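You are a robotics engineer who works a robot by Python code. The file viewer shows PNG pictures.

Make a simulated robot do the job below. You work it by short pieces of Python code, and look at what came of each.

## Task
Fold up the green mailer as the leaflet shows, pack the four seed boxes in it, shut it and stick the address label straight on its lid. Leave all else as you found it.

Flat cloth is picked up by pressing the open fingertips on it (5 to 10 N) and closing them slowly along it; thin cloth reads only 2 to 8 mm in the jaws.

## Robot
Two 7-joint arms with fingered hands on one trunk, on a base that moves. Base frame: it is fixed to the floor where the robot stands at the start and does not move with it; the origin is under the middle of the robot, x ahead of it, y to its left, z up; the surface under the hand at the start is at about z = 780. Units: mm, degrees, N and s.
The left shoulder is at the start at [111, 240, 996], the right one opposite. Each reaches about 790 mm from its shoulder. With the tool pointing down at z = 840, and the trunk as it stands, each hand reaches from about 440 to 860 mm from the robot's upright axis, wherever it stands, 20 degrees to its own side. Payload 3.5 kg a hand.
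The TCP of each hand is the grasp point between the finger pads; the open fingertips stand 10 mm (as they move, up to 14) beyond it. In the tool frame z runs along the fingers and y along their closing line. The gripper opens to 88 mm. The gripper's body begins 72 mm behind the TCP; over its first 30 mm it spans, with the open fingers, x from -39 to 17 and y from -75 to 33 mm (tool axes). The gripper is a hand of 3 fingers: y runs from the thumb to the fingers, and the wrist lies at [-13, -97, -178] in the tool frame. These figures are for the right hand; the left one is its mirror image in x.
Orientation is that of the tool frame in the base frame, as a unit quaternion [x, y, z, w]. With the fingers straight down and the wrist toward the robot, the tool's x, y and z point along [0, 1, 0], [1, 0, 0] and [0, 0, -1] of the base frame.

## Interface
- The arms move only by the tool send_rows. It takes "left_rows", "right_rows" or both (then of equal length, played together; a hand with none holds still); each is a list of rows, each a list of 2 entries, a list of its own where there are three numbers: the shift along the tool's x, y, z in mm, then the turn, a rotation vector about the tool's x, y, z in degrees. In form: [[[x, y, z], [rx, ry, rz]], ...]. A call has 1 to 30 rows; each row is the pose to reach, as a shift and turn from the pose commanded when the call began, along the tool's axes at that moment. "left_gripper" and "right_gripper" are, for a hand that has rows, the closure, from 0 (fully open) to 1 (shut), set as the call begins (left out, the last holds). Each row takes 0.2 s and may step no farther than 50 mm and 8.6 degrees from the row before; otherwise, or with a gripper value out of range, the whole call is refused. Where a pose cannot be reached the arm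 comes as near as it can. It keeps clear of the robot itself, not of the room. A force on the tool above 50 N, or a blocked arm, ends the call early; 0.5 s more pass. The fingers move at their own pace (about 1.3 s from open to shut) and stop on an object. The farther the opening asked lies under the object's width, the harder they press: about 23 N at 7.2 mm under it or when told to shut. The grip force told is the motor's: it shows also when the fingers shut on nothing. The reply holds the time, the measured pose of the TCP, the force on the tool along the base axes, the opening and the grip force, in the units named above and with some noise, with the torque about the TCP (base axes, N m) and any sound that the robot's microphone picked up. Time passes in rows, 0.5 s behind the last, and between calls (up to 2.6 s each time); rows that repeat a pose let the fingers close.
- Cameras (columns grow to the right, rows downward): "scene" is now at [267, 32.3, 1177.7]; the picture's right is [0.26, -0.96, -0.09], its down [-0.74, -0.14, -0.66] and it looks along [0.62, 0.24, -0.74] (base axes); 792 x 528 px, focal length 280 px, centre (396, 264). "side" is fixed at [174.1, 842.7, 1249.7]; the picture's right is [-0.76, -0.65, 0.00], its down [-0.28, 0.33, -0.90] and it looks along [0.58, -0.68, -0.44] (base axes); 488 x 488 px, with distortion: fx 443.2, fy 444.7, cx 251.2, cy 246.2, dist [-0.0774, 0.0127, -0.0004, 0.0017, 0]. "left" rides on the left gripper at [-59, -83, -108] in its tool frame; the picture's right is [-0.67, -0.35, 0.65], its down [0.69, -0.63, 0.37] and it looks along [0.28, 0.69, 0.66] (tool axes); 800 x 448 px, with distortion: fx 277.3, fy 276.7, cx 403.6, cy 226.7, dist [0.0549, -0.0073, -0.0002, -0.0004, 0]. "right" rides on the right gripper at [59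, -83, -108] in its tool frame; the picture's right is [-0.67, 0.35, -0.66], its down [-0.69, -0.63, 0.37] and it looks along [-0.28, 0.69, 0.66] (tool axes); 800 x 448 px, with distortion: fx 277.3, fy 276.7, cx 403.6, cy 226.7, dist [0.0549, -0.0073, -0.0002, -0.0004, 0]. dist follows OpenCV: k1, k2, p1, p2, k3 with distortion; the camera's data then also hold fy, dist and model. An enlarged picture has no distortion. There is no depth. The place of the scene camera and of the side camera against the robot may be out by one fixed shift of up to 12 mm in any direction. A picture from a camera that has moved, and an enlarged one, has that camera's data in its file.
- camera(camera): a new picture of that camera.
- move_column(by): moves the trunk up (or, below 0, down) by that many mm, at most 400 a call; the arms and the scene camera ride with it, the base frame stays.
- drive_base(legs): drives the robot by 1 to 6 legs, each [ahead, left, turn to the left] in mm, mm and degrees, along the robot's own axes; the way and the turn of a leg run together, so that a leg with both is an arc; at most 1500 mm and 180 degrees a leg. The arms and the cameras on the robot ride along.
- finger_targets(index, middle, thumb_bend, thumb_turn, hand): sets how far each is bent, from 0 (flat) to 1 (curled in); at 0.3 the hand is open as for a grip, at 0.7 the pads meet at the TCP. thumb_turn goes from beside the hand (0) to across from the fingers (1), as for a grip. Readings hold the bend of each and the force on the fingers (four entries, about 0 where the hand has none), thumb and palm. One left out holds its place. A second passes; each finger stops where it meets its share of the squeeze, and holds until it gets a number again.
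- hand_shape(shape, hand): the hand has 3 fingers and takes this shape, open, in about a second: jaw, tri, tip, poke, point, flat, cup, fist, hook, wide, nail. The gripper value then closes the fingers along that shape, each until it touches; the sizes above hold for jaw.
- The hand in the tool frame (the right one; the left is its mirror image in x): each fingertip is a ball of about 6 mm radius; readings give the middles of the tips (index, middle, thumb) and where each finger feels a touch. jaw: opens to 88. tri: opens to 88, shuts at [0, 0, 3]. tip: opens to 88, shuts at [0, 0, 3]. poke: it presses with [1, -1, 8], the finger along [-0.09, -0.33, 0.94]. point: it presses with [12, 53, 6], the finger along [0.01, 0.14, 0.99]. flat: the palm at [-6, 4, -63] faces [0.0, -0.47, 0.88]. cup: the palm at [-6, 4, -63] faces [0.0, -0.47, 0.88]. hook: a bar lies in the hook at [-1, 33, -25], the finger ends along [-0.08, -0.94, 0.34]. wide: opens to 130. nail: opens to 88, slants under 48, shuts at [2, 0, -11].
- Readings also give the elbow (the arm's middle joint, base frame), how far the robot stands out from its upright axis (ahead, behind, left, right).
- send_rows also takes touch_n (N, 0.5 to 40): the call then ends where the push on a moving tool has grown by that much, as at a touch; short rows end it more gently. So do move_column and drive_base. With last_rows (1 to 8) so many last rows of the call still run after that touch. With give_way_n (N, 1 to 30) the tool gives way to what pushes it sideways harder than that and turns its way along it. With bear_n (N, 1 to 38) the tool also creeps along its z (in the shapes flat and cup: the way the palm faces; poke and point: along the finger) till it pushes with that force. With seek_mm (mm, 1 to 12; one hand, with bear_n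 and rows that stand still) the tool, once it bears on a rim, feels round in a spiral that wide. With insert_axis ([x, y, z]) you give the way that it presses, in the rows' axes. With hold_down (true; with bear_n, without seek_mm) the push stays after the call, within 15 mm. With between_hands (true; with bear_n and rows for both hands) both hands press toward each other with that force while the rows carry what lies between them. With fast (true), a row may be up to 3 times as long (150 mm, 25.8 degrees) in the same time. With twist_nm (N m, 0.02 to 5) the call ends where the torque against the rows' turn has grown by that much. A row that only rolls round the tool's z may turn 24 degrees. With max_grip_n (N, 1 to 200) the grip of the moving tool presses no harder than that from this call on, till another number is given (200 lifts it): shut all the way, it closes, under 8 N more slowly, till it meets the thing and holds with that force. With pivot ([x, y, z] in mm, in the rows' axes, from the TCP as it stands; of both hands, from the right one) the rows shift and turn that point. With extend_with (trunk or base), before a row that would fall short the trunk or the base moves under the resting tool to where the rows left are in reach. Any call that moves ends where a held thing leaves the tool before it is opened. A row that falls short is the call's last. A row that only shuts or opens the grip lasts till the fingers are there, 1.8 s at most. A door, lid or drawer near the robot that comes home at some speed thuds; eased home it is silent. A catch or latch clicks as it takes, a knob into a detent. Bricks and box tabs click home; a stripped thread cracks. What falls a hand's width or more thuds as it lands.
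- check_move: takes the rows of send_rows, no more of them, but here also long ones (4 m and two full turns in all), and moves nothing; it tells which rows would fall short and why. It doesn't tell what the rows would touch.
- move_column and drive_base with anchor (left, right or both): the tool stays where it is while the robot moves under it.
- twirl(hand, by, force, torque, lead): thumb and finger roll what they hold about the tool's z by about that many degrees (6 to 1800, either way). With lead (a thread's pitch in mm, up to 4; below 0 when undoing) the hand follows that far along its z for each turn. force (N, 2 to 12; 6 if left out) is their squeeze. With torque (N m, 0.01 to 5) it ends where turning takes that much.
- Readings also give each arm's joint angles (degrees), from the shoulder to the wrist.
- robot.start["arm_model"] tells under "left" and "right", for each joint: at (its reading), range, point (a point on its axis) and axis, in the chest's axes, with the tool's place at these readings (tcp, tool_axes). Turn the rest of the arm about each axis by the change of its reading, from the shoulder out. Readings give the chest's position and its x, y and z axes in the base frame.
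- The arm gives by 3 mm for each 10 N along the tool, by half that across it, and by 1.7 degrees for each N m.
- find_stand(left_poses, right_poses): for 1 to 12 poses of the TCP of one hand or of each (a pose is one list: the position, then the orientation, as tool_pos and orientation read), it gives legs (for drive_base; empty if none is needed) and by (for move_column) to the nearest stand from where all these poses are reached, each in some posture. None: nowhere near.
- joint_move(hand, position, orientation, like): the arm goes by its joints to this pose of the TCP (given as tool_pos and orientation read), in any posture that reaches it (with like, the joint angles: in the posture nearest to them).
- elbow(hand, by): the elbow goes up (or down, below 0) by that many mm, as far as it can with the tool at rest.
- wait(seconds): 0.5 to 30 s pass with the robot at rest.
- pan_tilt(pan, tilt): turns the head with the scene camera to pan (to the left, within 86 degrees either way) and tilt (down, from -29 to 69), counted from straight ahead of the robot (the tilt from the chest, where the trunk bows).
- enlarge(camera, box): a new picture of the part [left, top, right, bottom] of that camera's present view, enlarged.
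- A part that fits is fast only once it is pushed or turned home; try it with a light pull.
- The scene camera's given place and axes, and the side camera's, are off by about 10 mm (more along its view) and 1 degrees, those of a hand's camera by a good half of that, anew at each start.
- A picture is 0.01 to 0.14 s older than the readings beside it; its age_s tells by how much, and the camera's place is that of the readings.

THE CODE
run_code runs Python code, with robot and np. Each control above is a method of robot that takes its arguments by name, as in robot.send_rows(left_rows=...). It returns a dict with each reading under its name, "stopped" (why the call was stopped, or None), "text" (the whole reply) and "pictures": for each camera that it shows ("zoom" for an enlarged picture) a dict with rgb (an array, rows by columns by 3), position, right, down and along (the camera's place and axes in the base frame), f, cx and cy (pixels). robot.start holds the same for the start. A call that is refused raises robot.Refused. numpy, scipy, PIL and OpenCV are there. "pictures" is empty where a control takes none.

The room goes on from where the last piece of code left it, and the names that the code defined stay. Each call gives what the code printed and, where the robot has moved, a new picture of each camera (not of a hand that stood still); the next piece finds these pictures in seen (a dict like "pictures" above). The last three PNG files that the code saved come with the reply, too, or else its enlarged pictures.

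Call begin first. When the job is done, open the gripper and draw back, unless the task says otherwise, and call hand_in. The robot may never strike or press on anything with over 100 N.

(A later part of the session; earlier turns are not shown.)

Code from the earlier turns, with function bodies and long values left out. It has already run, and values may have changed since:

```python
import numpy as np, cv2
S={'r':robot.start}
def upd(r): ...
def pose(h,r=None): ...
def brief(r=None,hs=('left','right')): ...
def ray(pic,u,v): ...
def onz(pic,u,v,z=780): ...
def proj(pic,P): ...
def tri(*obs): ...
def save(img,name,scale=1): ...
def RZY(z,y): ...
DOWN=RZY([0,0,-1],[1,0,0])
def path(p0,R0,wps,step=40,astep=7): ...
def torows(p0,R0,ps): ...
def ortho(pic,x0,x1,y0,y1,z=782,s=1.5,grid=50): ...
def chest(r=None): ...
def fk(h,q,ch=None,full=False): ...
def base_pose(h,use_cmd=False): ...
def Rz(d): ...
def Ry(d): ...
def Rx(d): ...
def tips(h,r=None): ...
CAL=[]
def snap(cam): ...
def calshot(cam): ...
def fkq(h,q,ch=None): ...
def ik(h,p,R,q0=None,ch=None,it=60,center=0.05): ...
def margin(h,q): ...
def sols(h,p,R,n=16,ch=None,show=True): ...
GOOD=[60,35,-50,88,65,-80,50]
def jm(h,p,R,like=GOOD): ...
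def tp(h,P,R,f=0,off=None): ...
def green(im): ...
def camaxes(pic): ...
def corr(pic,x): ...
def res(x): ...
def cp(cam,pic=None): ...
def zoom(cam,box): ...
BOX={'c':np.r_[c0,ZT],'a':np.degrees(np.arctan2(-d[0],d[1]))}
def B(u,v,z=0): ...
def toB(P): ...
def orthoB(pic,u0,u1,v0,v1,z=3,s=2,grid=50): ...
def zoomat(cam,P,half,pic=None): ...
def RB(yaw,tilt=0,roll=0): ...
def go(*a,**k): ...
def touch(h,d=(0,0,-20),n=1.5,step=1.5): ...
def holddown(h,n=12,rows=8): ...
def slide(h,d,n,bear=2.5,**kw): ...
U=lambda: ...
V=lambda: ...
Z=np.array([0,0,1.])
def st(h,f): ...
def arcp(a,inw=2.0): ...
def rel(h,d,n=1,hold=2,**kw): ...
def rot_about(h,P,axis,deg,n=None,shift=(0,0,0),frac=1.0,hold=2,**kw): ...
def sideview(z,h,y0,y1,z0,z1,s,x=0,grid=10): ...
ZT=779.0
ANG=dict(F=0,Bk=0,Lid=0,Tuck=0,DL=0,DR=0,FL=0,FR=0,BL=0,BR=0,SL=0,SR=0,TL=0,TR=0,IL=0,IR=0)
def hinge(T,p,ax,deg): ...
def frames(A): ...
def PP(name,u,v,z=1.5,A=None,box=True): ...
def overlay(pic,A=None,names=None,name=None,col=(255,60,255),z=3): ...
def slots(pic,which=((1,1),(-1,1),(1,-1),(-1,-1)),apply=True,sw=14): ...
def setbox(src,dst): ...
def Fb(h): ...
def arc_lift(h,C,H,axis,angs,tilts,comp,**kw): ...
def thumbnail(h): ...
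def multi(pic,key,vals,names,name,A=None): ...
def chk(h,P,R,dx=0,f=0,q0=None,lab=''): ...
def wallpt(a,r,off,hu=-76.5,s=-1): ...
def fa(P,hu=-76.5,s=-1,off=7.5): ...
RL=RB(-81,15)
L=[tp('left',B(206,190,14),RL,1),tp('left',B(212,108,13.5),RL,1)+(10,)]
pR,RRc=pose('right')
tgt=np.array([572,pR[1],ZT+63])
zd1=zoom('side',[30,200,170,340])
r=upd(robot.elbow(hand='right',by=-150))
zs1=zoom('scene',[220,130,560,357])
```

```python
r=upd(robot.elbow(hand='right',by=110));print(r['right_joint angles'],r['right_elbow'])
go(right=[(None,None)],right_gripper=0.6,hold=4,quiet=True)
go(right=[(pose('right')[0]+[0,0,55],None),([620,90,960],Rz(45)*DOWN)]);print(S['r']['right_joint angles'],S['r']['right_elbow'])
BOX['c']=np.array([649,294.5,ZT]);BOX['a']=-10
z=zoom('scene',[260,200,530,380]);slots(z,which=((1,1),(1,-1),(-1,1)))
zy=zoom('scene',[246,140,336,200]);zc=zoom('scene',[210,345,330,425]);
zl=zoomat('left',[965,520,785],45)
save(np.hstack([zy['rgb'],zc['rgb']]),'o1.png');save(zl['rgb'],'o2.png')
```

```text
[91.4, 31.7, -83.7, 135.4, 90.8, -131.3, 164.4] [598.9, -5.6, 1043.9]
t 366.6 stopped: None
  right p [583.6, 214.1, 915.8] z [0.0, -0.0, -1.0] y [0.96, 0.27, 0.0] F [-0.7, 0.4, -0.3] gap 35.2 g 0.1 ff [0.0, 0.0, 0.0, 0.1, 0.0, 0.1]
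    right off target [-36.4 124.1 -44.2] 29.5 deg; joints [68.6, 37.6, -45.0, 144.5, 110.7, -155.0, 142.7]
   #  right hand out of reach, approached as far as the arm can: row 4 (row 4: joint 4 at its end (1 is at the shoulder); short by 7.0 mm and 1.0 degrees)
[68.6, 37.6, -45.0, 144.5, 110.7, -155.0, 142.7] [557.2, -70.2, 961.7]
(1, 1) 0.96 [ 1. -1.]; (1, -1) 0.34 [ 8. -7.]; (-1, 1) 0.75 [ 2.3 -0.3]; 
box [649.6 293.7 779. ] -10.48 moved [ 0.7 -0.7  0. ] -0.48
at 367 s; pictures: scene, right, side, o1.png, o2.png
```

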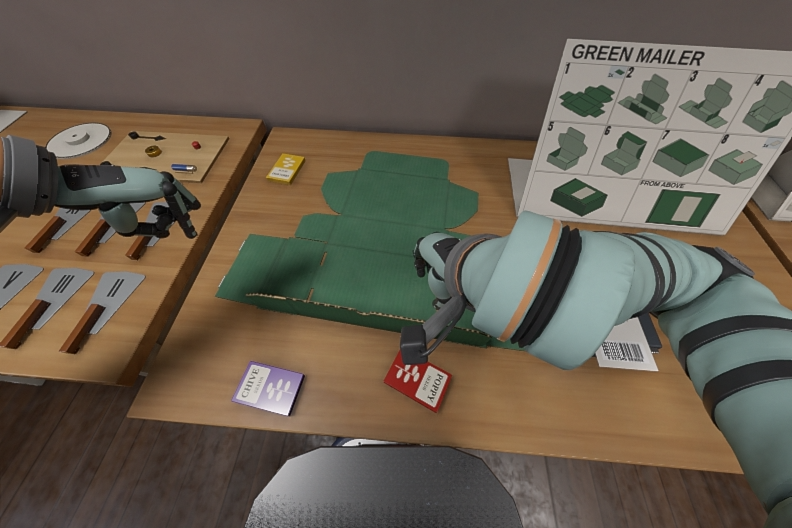

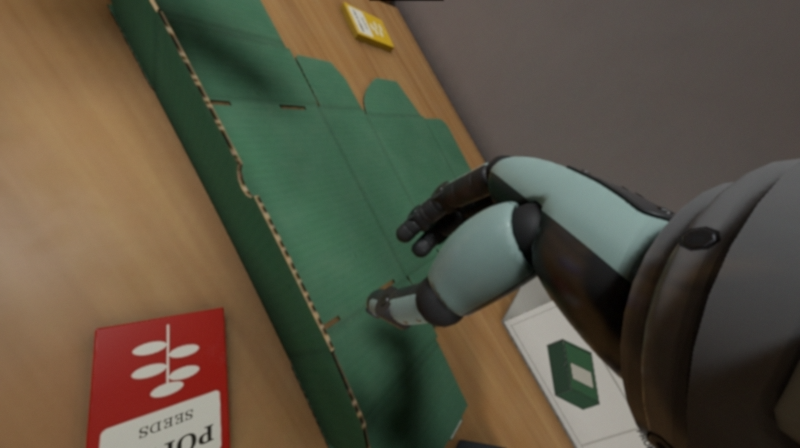

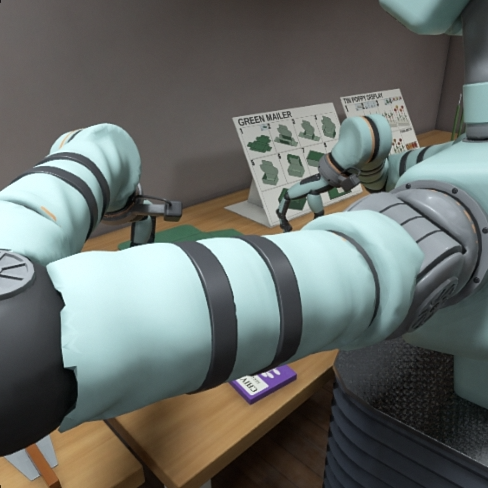

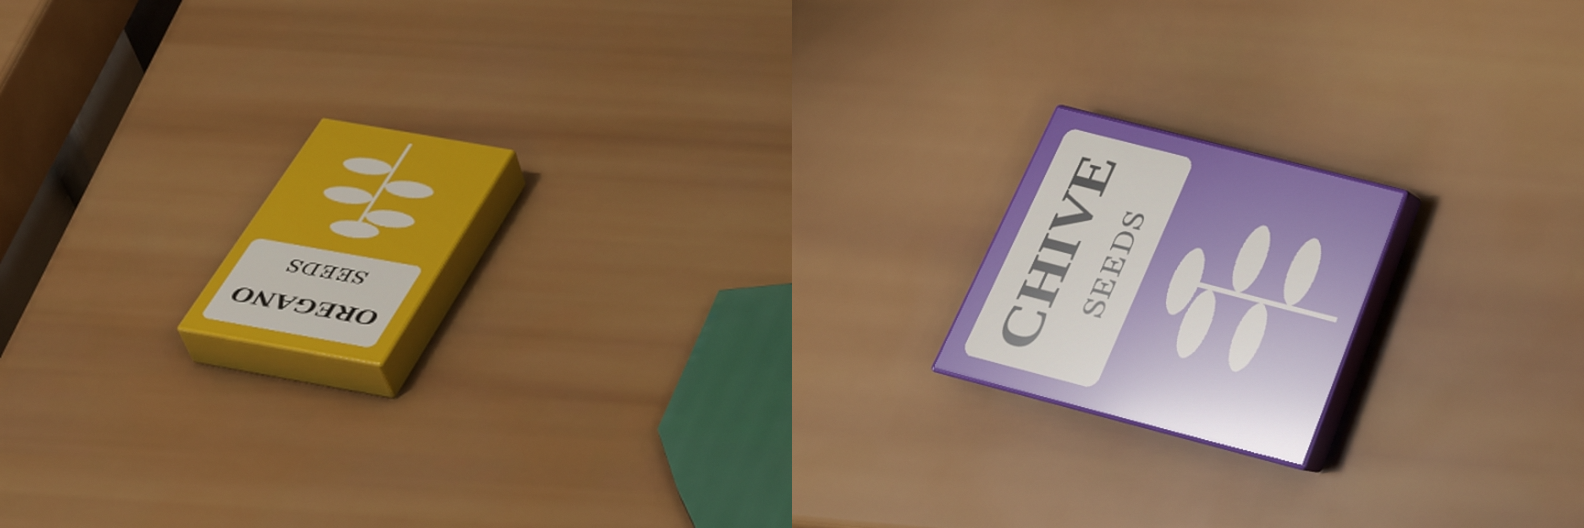

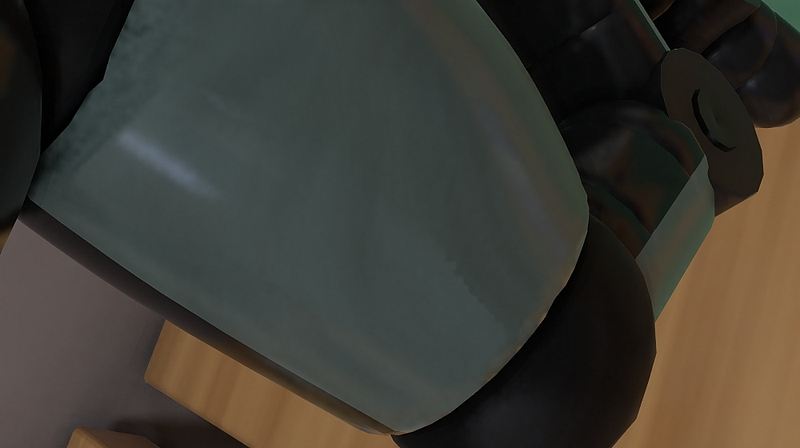

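```python
go(right=[([680,200,940],Rz(30)*DOWN),([680,110,960],Rz(50)*DOWN)]);print(S['r']['right_joint angles'],S['r']['right_elbow'])
b=onz(zy,394,397,ZT);o,d=ray(zy,381,365);t=((b-o)[:2]@d[:2])/(d[:2]@d[:2]);print('height',(o+d*t)[2]-ZT,b)
def rect(pic,pts,z):
    P=np.array([onz(pic,u,v,z) for u,v in pts]);c=P.mean(0);e1=(P[1]-P[0]+P[2]-P[3])/2;e2=(P[3]-P[0]+P[2]-P[1])/2
    print('centre',c,'e1 len %.1f dir %.1f'%(np.linalg.norm(e1),np.degrees(np.arctan2(e1[1],e1[0]))),'e2 len %.1f dir %.1f'%(np.linalg.norm(e2),np.degrees(np.arctan2(e2[1],e2[0]))));return c
cy=rect(zy,[(179,328),(381,365),(516,151),(323,119)],ZT+13)
cc=rect(zc,[(140,370),(513,467),(616,192),(266,105)],ZT+13)
for yaw in (-12,-102,-60):
    q,e,pts=ik('left',np.r_[cy[:2],790],Rz(yaw)*DOWN,GOOD);print(yaw,np.round(q),e)
print(robot.find_stand(left_poses=[[*cy[:2],790,*(Rz(-12)*DOWN).as_quat()]])['text'])
print(robot.find_stand(left_poses=[[*cy[:2],790,*(Rz(-102)*DOWN).as_quat()]])['text'])
```

```text
t 368.4 stopped: None
  right p [679.0, 111.7, 957.4] z [0.01, 0.0, -1.0] y [0.64, 0.77, 0.01] F [-0.4, -1.3, -0.1] gap 35.2 g 0.1 ff [0.0, 0.1, 0.0, 0.0, 0.1, 0.1]
    right off target [-1.   1.7 -2.6] 0.4 deg; joints [52.5, 40.2, -4.8, 122.8, 114.7, -130.7, 53.4]
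   # the right forearm leant on something, up to 33 N
[52.5, 40.2, -4.8, 122.8, 114.7, -130.7, 53.4] [503.7, -119.6, 921.0]
height 10.871775230033563 [911.8 501.1 779. ]
centre [958. 517. 792.] e1 len 56.6 dir -103.5 e2 len 86.1 dir -13.9
centre [480.  448.9 792. ] e1 len 86.5 dir -102.8 e2 len 56.8 dir -12.9
-12 [ 76.  33. -37.  37.  72. -61.  16.] 3.8359671977439804e-13
-102 [  80.   30.   -4.   23.   92. -120.  -64.] 111.41962254308724
-60 [ 87.  26. -21.   3.  98. -81. -55.] 51.010447373877874
legs: [[0.0, 0.0, -15.0]]
by: -100.0
legs: [[0.0, 300.0, 0.0], [0.0, 0.0, -60.0]]
by: -100.0
at 368 s; pictures: scene, right, side
```

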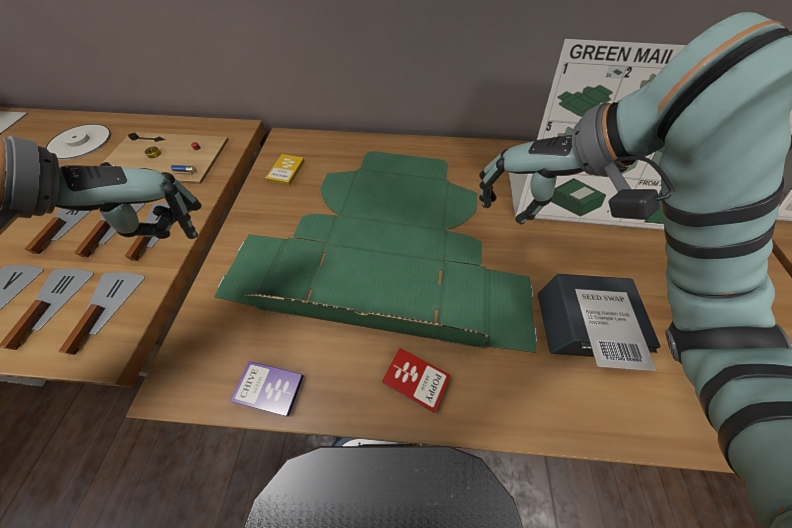

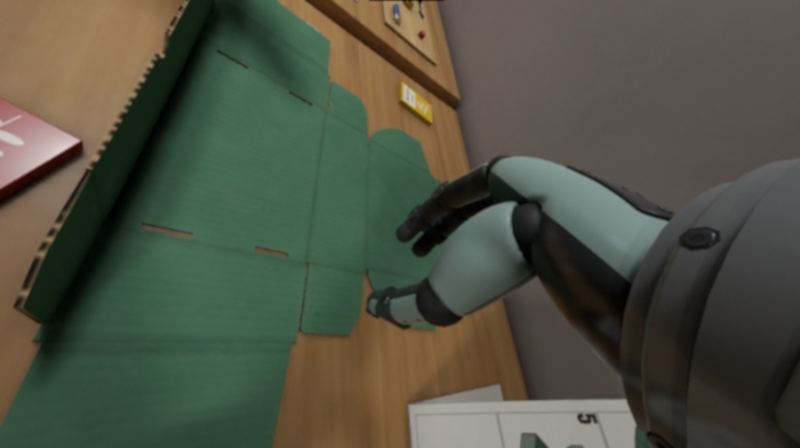

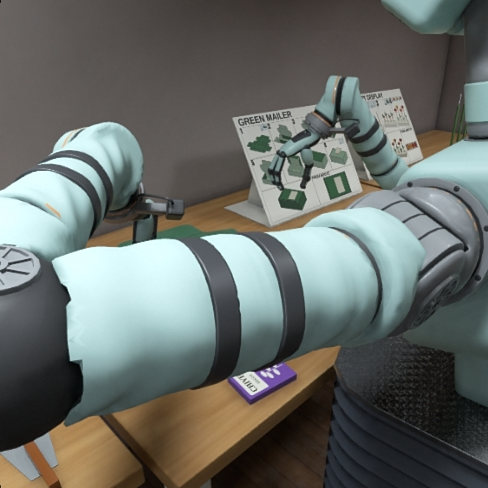

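```python
r=upd(robot.elbow(hand='right',by=160));print(r['right_joint angles'],r['right_elbow'],r['stopped'],r['text'][-200:])
go(right=[([680,130,1000],Rz(50)*DOWN)],quiet=True);print(S['r']['right_elbow'])
zq=zoom('scene',[520,255,700,375])
a=ortho(zq,480,720,-160,60,z=ZT+75,s=2.5);b=ortho(cp('scene',CAL[2][1]),480,720,-160,60,z=ZT+75,s=2.5)
save(np.hstack([a,b]),'o1.png');save(zq['rgb'],'o2.png')
```

```text
[71.0, 75.8, -41.4, 123.9, 107.9, -76.6, 36.8] [477.2, -208.4, 1078.4] None 
stands out: [524.0, 232.0, 602.0, 550.0]
chest position: [245.3, 274.9, 1079.3]
chest axes: [[0.9738, -0.0056, -0.2272], [0.0057, 1.0, -0.0004], [0.2272, -0.0009, 0.9738]]
head pan, tilt: [0.1, 45.1]
[492.0, -193.7, 1101.0]
at 371 s; pictures: scene, right, side, o1.png, o2.png
```

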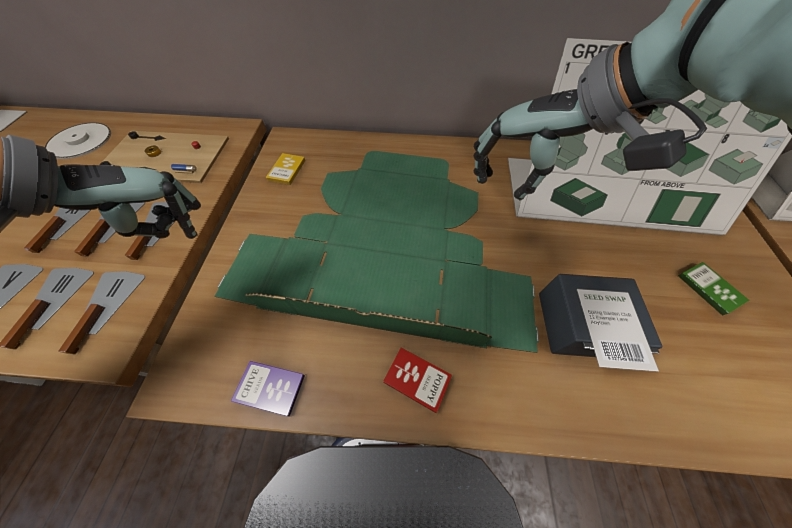

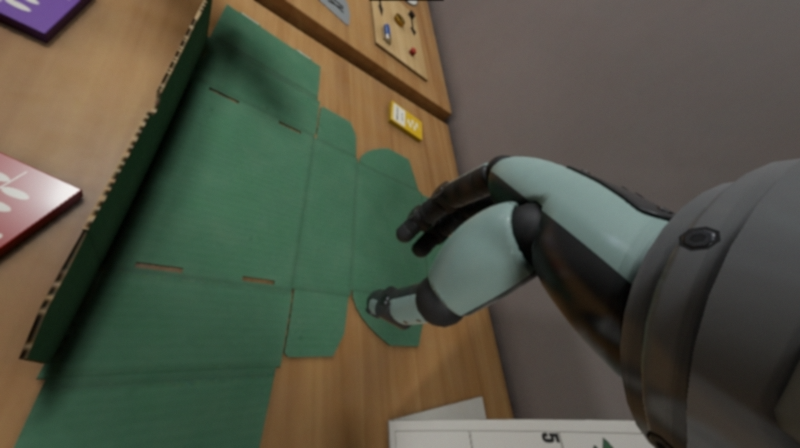

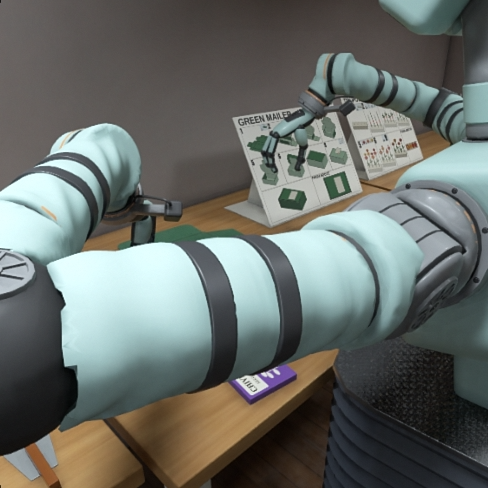

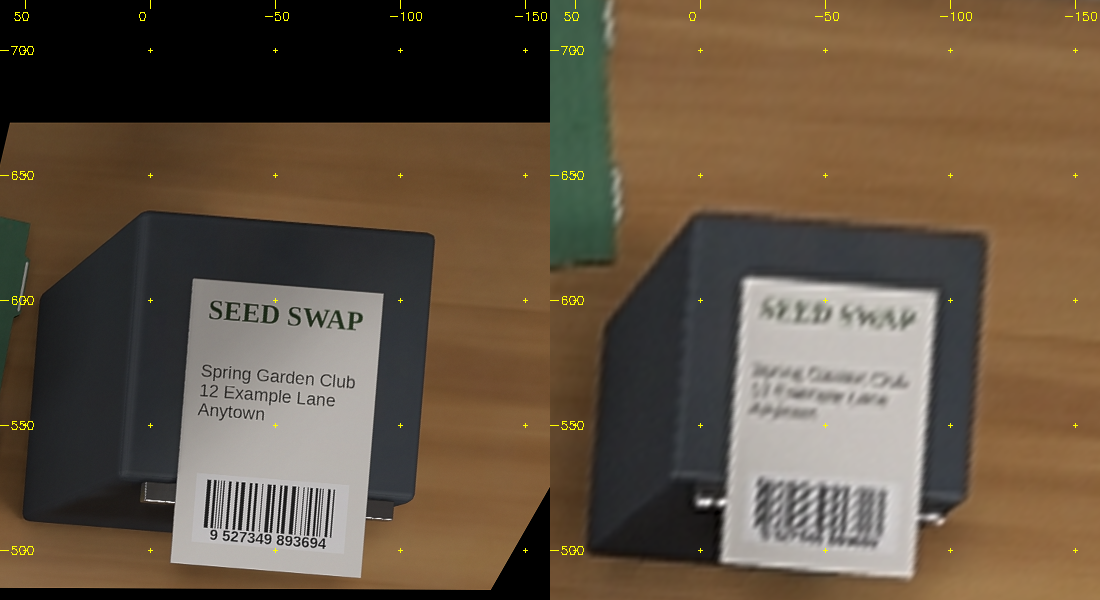

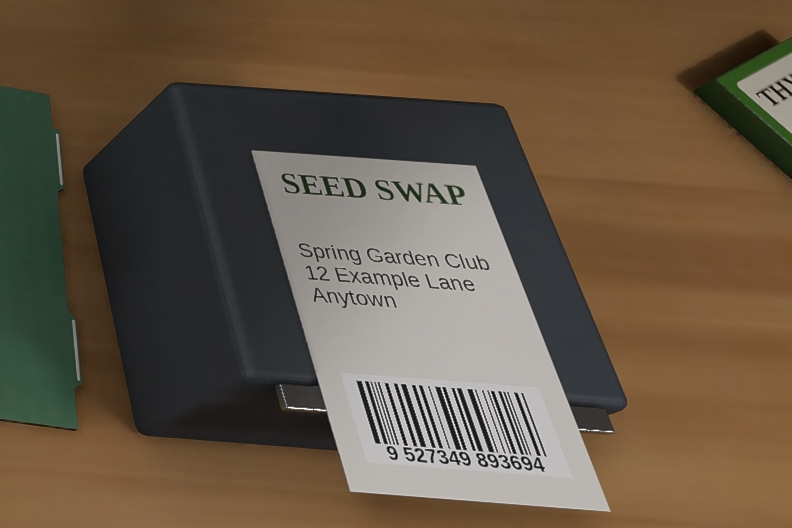

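```python
_go2=go
def go(left=None,right=None,**k):
    r=_go2(left=left,right=right,**k)
    if not k.get('check'):
        for h,w,lim in (('left',left,930),('right',right,985)):
            if w is not None and S['r'][h+'_elbow'][2]<lim: print('   !! low elbow',h,S['r'][h+'_elbow'])
    return r
def elb(h,z):
    e=S['r'][h+'_elbow'][2]
    if e<z-10: r=upd(robot.elbow(hand=h,by=float(z-e)));print('elbow',h,r[h+'_elbow'],r[h+'_joint angles'])
upd(robot.hand_shape(shape='wide',hand='left'))
for g in (0.34,0.2):
    go(left=[(None,None)],left_gripper=g,hold=4,quiet=True);print(g,S['r']['left_fingertips'],S['r']['left_finger_gap'])
RY=Rz(-13.7)*DOWN
L=[([800,520,930],RY),([957,517,840],RY)]
go(left=L+[([957,517,785],RY)],check=True);go(left=L);print(S['r']['left_elbow'])
zl=zoomat('left',[957,517,785],110)
```

```text
0.34 [[-4.9, 47.3, 1.7], [8.4, 48.5, 3.0], [-0.3, -49.3, 2.4]] 85.1
0.2 [[-4.8, 57.5, -2.8], [9.4, 58.0, -0.5], [-0.1, -58.3, -2.9]] 105.0
every row is in reach
t 379.1 stopped: None
  left p [957.7, 515.1, 839.4] z [-0.0, -0.0, -1.0] y [0.97, -0.24, -0.0] F [-0.4, 0.4, -0.4] gap 105.0 g 0.1 ff [0.0, 0.0, 0.0, 0.0, 0.0, 0.1]
[582.0, 612.3, 1015.1]
at 379 s; pictures: scene, left, side, 441_zoom.png
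```

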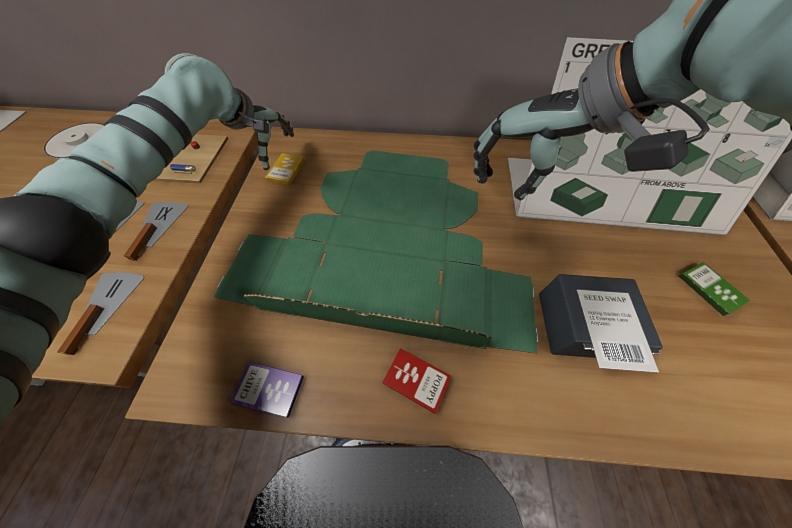

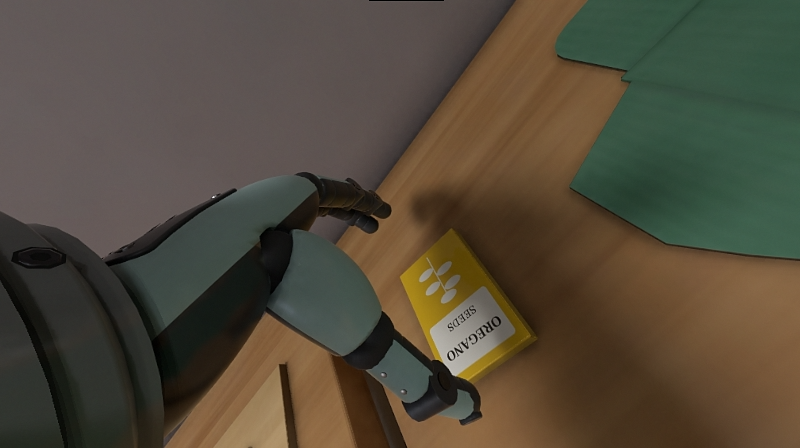

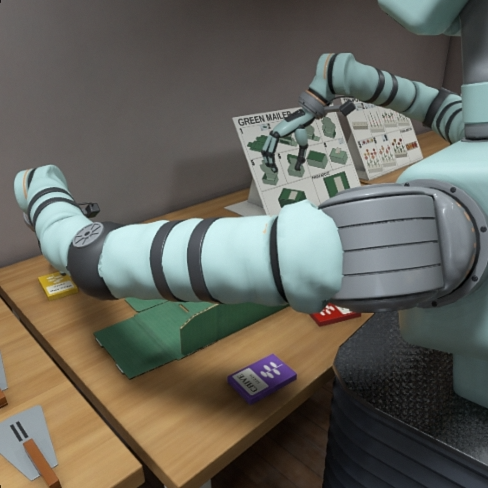

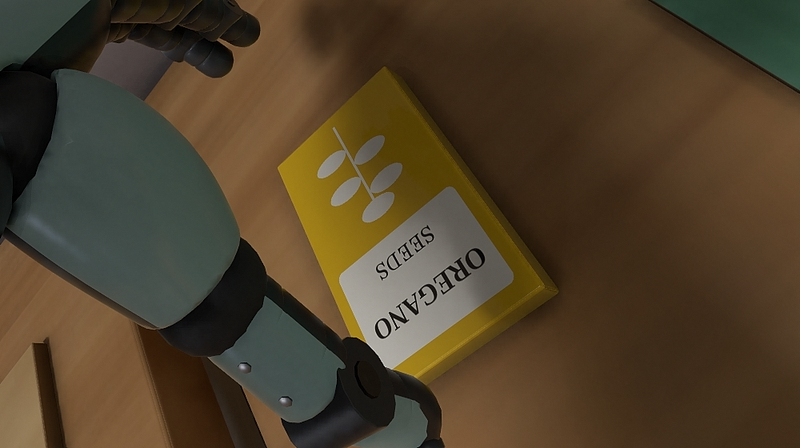

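```python
for a,b in (((385,68),(516,151)),((278,168),(323,119)),((548,289),(381,365))):
    print(tri((zl,*a),(zy,*b)),onz(zl,*a,ZT+11.5),onz(zy,*b,ZT+11.5))
cy=rect(zy,[(179,328),(381,365),(516,151),(323,119)],ZT+11.5)
go(left=[([cy[0],cy[1],800],RY)],step=15,quiet=True)
go(left=[([cy[0],cy[1],788],RY)],step=3,touch_n=3)
go(left=[(None,None)],left_gripper=0.6,max_grip_n=8,hold=6);print(tips('left'),S['r'].get('left_touch'))
rel('left',[0,0,30],n=4);brief(hs=('left',))
```

```text
(array([1001.3,  481.3,  786.5]), array([0.8, 0.8])) [998.8 480.7 790.5] [995.1 479.7 790.5]
(array([1020. ,  539.8,  782. ]), array([0.8, 0.8])) [1012.5  535.9  790.5] [1008.3  535.3  790.5]
(array([914.4, 501.7, 787.7]), array([0.5, 0.5])) [913.7 500.8 790.5] [911.2 500.7 790.5]
centre [959.8 517.8 790.5] e1 len 56.8 dir -103.5 e2 len 86.4 dir -13.9
t 382.3 stopped: None
  left p [959.9, 519.3, 787.6] z [0.0, 0.0, -1.0] y [0.97, -0.24, 0.0] F [0.1, 0.1, -0.3] gap 105.0 g 0.0 ff [0.1, 0.1, 0.1, 0.1, 0.0, 0.0]
t 384.4 stopped: None
  left p [958.8, 517.8, 790.1] z [0.01, -0.0, -1.0] y [0.97, -0.23, 0.01] F [0.5, -0.3, 2.9] gap 85.8 g 7.7 ff [6.6, 2.7, 0.0, 0.1, 7.8, 0.1]
    left off target [-1.1 -1.5  2.5] 0.3 deg; joints [76.0, 36.1, -43.3, 40.2, 77.8, -59.0, 16.2]
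[[1005.1  501.3  788. ]
 [1007.4  516.7  786.1]
 [ 911.5  528.6  788. ]] [[-6.3, 43.5, -1.6], [9.4, 43.2, 4.5], [-0.4, -42.2, -3.0]]
t 385.7 stopped: None
  left p [958.1, 519.2, 817.8] z [0.0, -0.0, -1.0] y [0.97, -0.24, 0.0] F [0.0, 0.3, -0.8] gap 85.4 g 7.6 ff [5.6, 2.3, 0.0, 0.0, 7.8, 0.0]
at 386 s; pictures: scene, left, side
```

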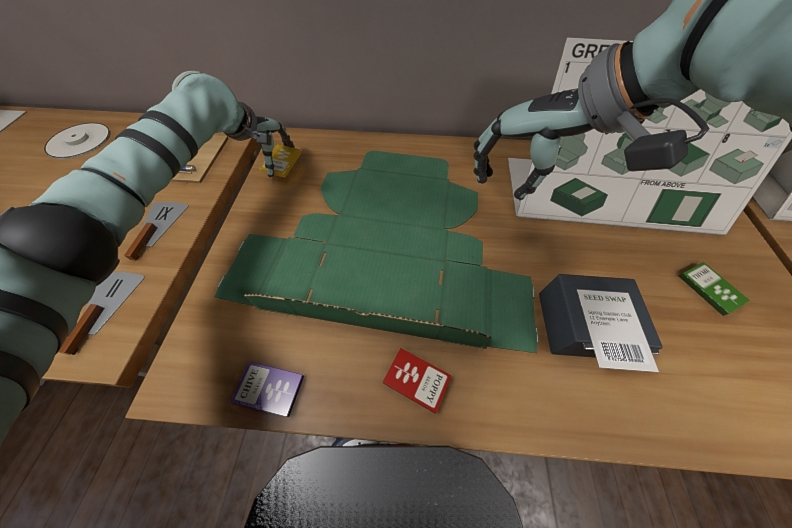

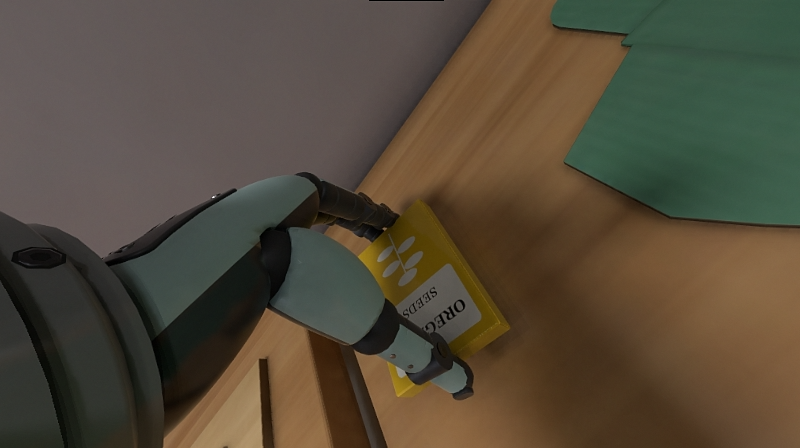

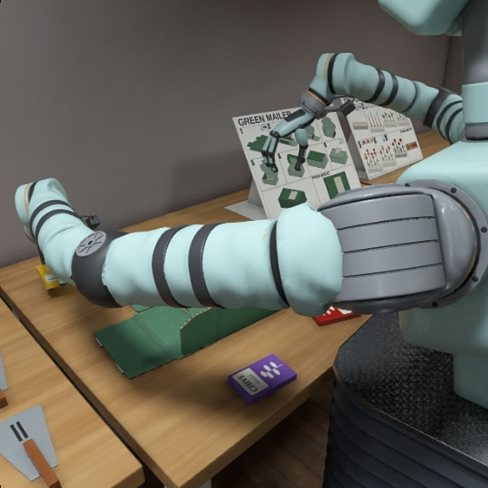

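```python
go(left=[([940,520,880],RY),([780,560,900],Rz(-50)*DOWN)],step=25,quiet=True)
r=upd(robot.drive_base(legs=[[-150,0,0]]));r=upd(robot.move_column(by=50));print(r['robot x, y, heading'],r['chest position'],r['left_finger_gap'],r['left_tool_pos'],r['right_tool_pos'],r['right_elbow'])
RY2=Rz(-92)*DOWN
L=[([520,572,880],RY2),([478,572,800],RY2)]
go(left=L,check=True);go(left=L,step=25);print(S['r']['left_elbow'],S['r']['left_joint angles'])
```

```text
[51.1, 276.9, -0.7] [72.0, 275.1, 1135.6] 85.6 [631.6, 559.7, 950.6] [530.2, 129.7, 1047.2] [320.1, -187.8, 1168.6]
every row is in reach
t 394.5 stopped: None
  left p [477.2, 570.0, 800.8] z [0.01, -0.0, -1.0] y [-0.03, -1.0, -0.0] F [0.6, -0.2, -0.3] gap 85.9 g 8.3 ff [4.9, 2.5, 0.0, 0.1, 7.2, 0.1]
[223.4, 774.3, 1011.2] [27.5, 65.7, -27.1, 98.5, 125.6, -84.4, -47.5]
at 395 s; pictures: scene, right, left, side
```

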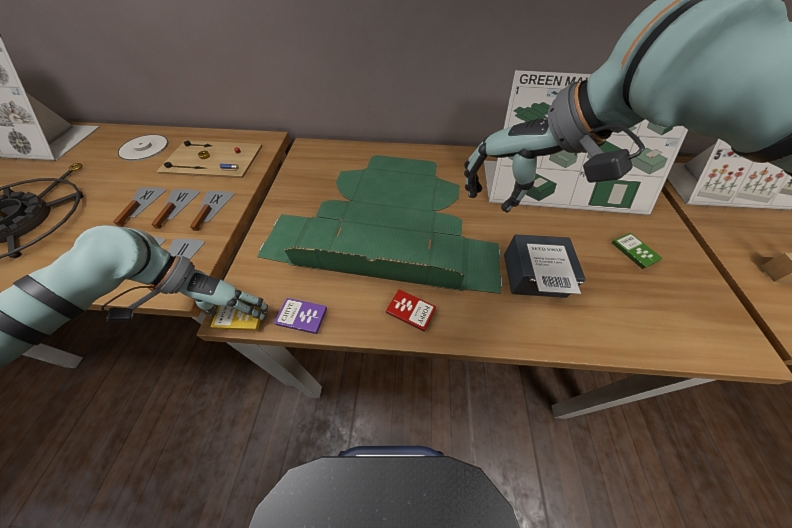

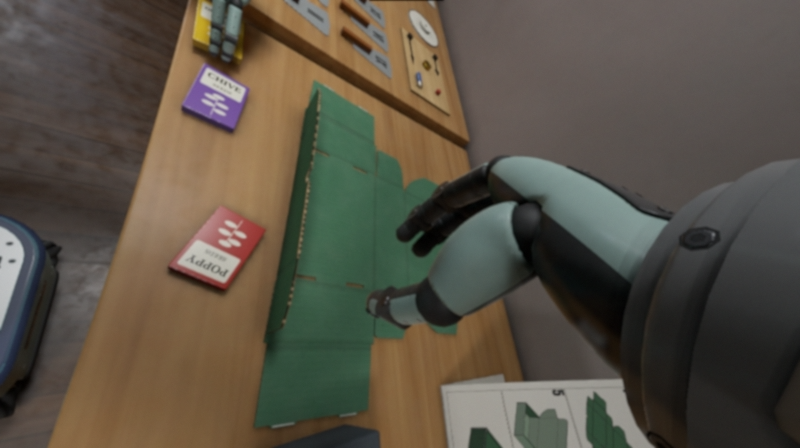

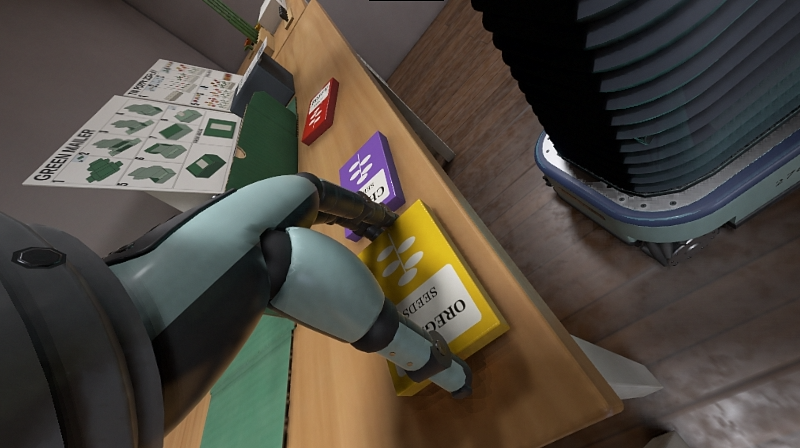

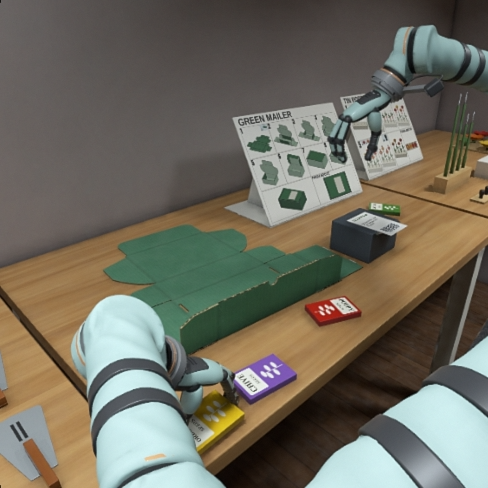

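```python
go(left=[([478,572,786],RY2)],step=2,touch_n=2)
go(left=[(None,None)],left_gripper=0.22,hold=4,quiet=True)
go(left=[(pose('left')[0]+[0,0,120],None)],step=20,quiet=True)
upd(robot.hand_shape(shape='jaw',hand='left'))
z=zoom('scene',[260,170,530,350]);slots(z,which=((1,1),(1,-1)))
L=[(B(-77,102,120),RB(0)),(B(-77,102,60),RB(0),15)];Rr=[(B(-77,-92,150),RB(0)),(B(-77,-92,60),RB(0),15)]
go(left=L,right=Rr,check=True)
go(left=L[:1],right=Rr[:1],left_gripper=0.55,right_gripper=0.55);print(S['r']['left_elbow'],S['r']['right_elbow'],S['r']['left_joint angles'],S['r']['right_joint angles'])
```

```text
t 396.6 stopped: stopped in row 8 (left hand): the force on the tool changed by as much as was asked; the commanded pose now lies on the row's line, as far along as the tool got
  left p [477.5, 574.0, 790.5] z [0.0, -0.0, -1.0] y [-0.04, -1.0, -0.0] F [-0.1, -0.9, 0.9] gap 85.7 g 8.3 ff [5.0, 2.6, 0.0, 0.0, 7.1, 0.0]
    left off target [-0.5  2.   4.5] 0.2 deg; joints [27.4, 64.8, -27.5, 96.7, 125.6, -84.8, -49.2]
(1, 1) 0.98 [-1.3  0. ]; (1, -1) 0.97 [-0.3  0.7]; 
box [648.8 294.  779. ] -10.23 moved [-0.8  0.2  0. ] 0.25
every row is in reach
t 404.5 stopped: None
  left p [589.2, 407.3, 901.6] z [0.0, -0.0, -1.0] y [0.98, -0.18, 0.0] F [0.4, 0.5, -0.2] gap 39.3 g 0.1 ff [0.0, 0.0, 0.1, 0.0, 0.1, 0.0]
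  right p [555.9, 216.5, 929.0] z [0.0, -0.0, -1.0] y [0.98, -0.18, 0.0] F [1.1, 1.1, 0.2] gap 38.9 g 0.1 ff [0.0, 0.0, 0.1, 0.0, 0.1, 0.0]
    left off target [-1.9 -0.8  2.6] 0.1 deg; joints [60.1, 50.6, -48.5, 112.2, 70.4, -95.4, 85.0]
[351.9, 682.7, 1035.9] [414.4, -61.3, 1137.9] [60.1, 50.6, -48.5, 112.2, 70.4, -95.4, 85.0] [90.1, 43.2, -77.6, 112.6, 85.0, -109.0, 135.0]
at 404 s; pictures: scene, right, left, side, 458_zoom.png
```

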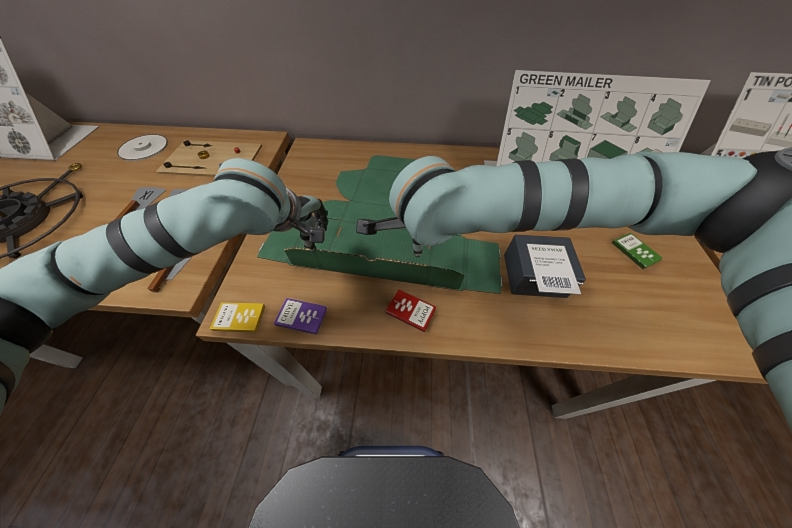

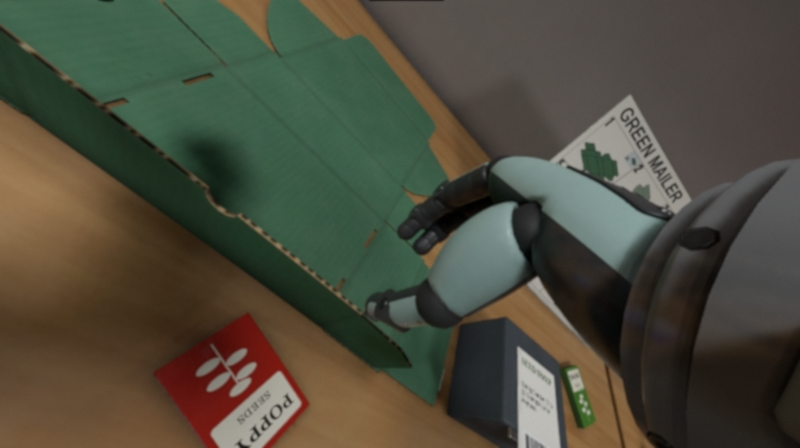

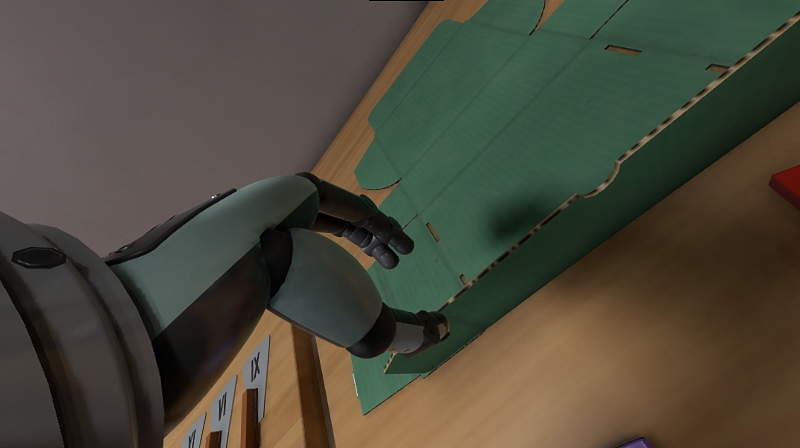

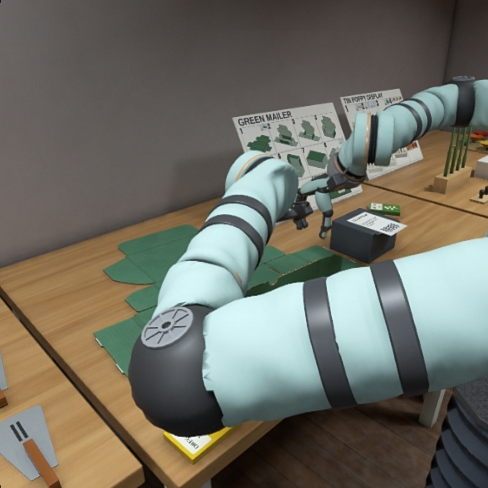

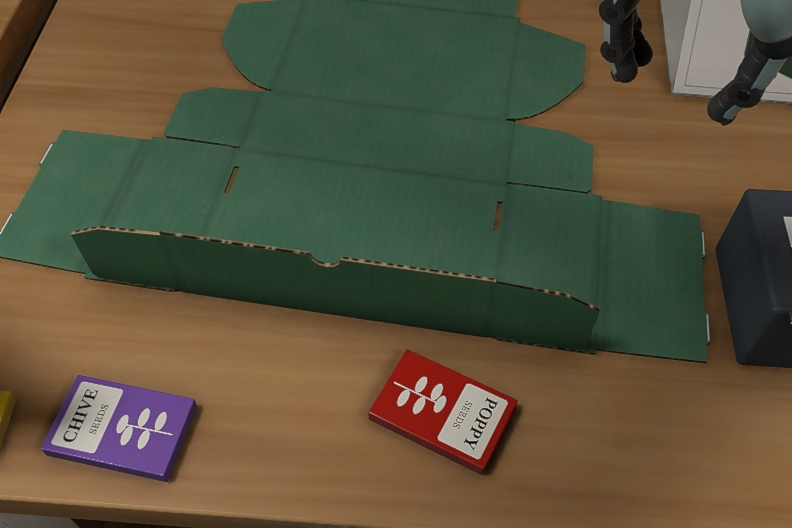

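```python
go(left=L[1:],right=Rr[1:],step=15,quiet=True)
go(left=[(None,None)],right=[(None,None)],left_gripper=1.0,right_gripper=1.0,max_grip_n=10,hold=6)
def carry(hands,c1,a1,n=12,lift=2.0,bulge=(0,0,0)):
    c0,a0=BOX['c'].copy(),BOX['a'];W={h:[] for h in hands}
    for h in hands:
        p,R=pose(h);pl=Rz(-a0).apply(p-c0)
        for i in range(1,n+1):
            t=i/n;a=a0+(a1-a0)*t;c=c0+(np.r_[c1[:2],ZT]-c0)*t+np.array(bulge)*np.sin(np.pi*t)
            W[h].append((c+Rz(a).apply(pl)+Z*(lift if i<n else 0),Rz(a-a0)*R))
    go(**W,step=60,hold=1);BOX['c']=np.r_[c1[:2],ZT];BOX['a']=a1
carry(('left','right'),[692,300],17,n=14,bulge=(0,14,0))
go(left=[(None,None)],right=[(None,None)],left_gripper=0.6,right_gripper=0.6,hold=4,quiet=True)
go(left=[(pose('left')[0]+Z*60,None),(B(-60,300,190),RB(-70,10))],right=[(pose('right')[0]+Z*60,None),(B(-77,-92,170),None)],quiet=True)
z=zoom('scene',[260,150,530,330]);slots(z,which=((1,1),(1,-1)));overlay(z,name='o1.png')
```

```text
t 409.4 stopped: None
  left p [591.7, 409.5, 835.6] z [0.0, -0.0, -1.0] y [0.98, -0.18, 0.0] F [-0.8, -0.2, -0.3] gap 0.1 g 10.2 ff [9.0, 2.8, 0.0, 0.0, 11.5, 0.1]
  right p [557.3, 216.8, 838.3] z [0.0, -0.0, -1.0] y [0.98, -0.17, 0.0] F [0.0, 0.4, -0.6] gap 0.0 g 9.7 ff [9.0, 2.3, 0.1, 0.0, 11.3, 0.0]
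t 412.9 stopped: None
  left p [589.8, 375.7, 837.9] z [0.0, 0.0, -1.0] y [0.96, 0.29, 0.0] F [-0.4, 1.2, -0.8] gap 0.1 g 10.0 ff [8.0, 3.6, 0.0, 0.0, 11.8, 0.0]
  right p [644.9, 190.4, 839.0] z [0.0, -0.0, -1.0] y [0.96, 0.29, 0.0] F [0.3, -0.1, 1.1] gap 0.0 g 10.4 ff [8.7, 2.5, 0.0, 0.0, 11.5, 0.0]
    left off target [ 1.4 -0.9  2.3] 0.2 deg; joints [56.7, 33.6, -51.8, 103.3, 61.7, -118.8, 119.9]
(1, 1) 0.97 [-2.7 -1. ]; (1, -1) 0.97 [-3.7 -0.3]; 
box [689.1 298.6 779. ] 16.75 moved [-3.2 -0.5  0. ] -0.25
at 420 s; pictures: scene, right, left, side, o1.png
```

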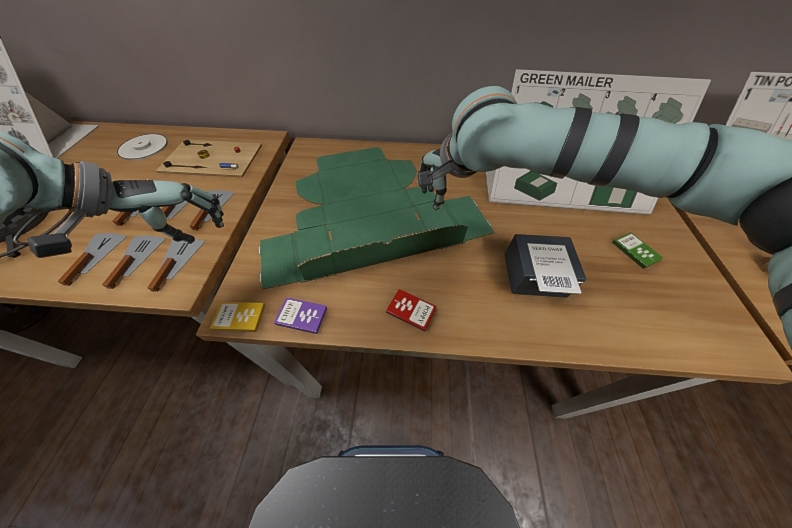

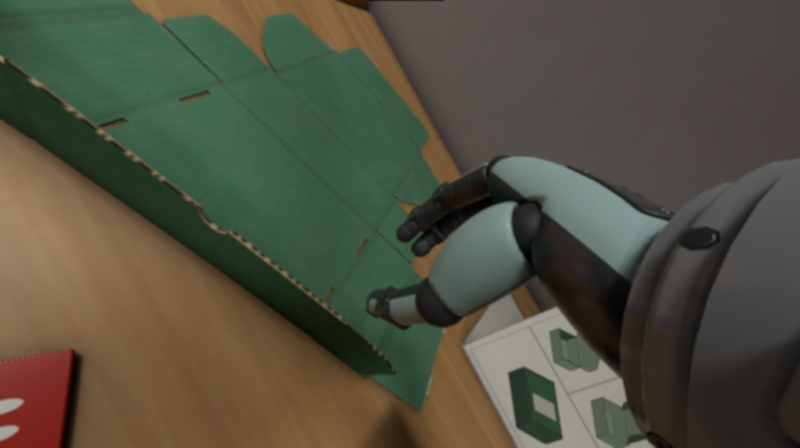

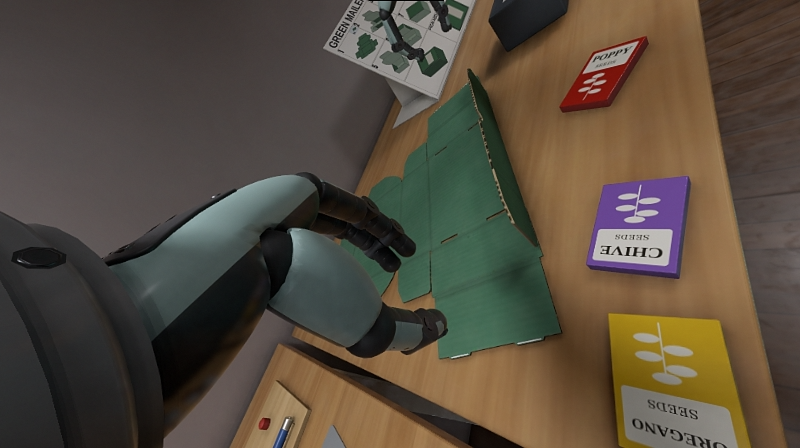

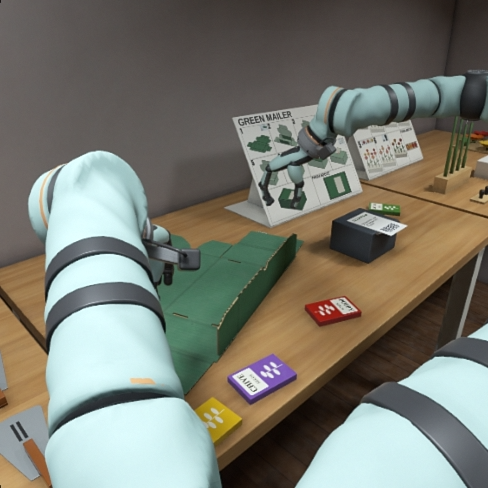

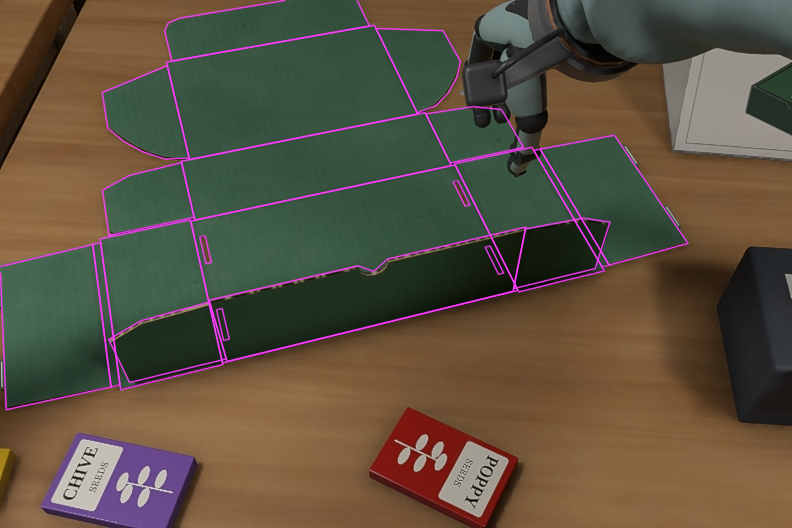

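```python
upd(robot.hand_shape(shape='flat',hand='left'))
go(right=[([560,170,960],RB(5))],left=[([520,600,980],RB(-75,10))],quiet=True)
r=upd(robot.drive_base(legs=[[140,10,0]]));r=upd(robot.move_column(by=-40));print(r['robot x, y, heading'],r['chest position'],r['left_elbow'],r['right_elbow'])
q=S['r']['left_joint angles']
for P in (B(235,215,14),B(240,100,14)):
    q=chk('left',P,RB(-86,15),0,1,q0=q)
for a in (30,60,90,120,140):
    q=chk('left',B(*PP('Lid',235,105,-8,{**ANG,'Bk':a})),RB(-90,15),0,1,q0=q,lab=a)
for p,R in ((B(-77,0,57),RB(0)),(B(-50,0,165),RB(0,-13))):
    q,e,pts=ik('right',p,R,S['r']['right_joint angles']);print(np.round(q),e,pts[3])
```

```text
[197.6, 287.2, -0.5] [230.6, 284.7, 1091.1] [339.5, 819.3, 1052.8] [524.9, -140.4, 1102.5]
 [  61.   38.   11.   24.  107. -106.  -64.] err 0 mg 22 elb [525. 660. 965.] wr [777. 781. 900.] cam [721. 726. 836.]
 [ 63.  27.  14.  31.  93. -98. -58.] err 0 mg 29 elb [540. 604. 946.] wr [815. 672. 900.] cam [759. 617. 836.]
30 [  59.   30.   10.   48.  105. -110.  -42.] err 0 mg 46 elb [527. 622. 935.] wr [808. 675. 959.] cam [748. 625. 895.]
60 [  49.   40.   -2.   77.  119. -105.  -23.] err 0 mg 45 elb [485. 679. 925.] wr [ 756.  660. 1020.] cam [696. 609. 956.]
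90 [ 39.  51.  -6. 101. 122. -94. -13.] err 0 mg 42 elb [436. 730. 929.] wr [ 681.  637. 1046.] cam [621. 587. 982.]
120 [ 26.  57.  -6. 120. 117. -82. -10.] err 0 mg 24 elb [379. 761. 928.] wr [ 604.  614. 1030.] cam [544. 563. 966.]
140 [ 18.  58.  -8. 128. 110. -74. -12.] err 0 mg 16 elb [342. 770. 922.] wr [562. 601. 997.] cam [502. 551. 933.]
[  81.   39.  -76.  127.   70. -106.  121.] 1.5280485339803225e-13 [ 564.2  -48.1 1024.4]
[108.  44. -79. 114. 105. -93. 107.] 1.737626443917337e-13 [ 572.3  -28.6 1168.1]
at 425 s; pictures: scene, right, left, side
```

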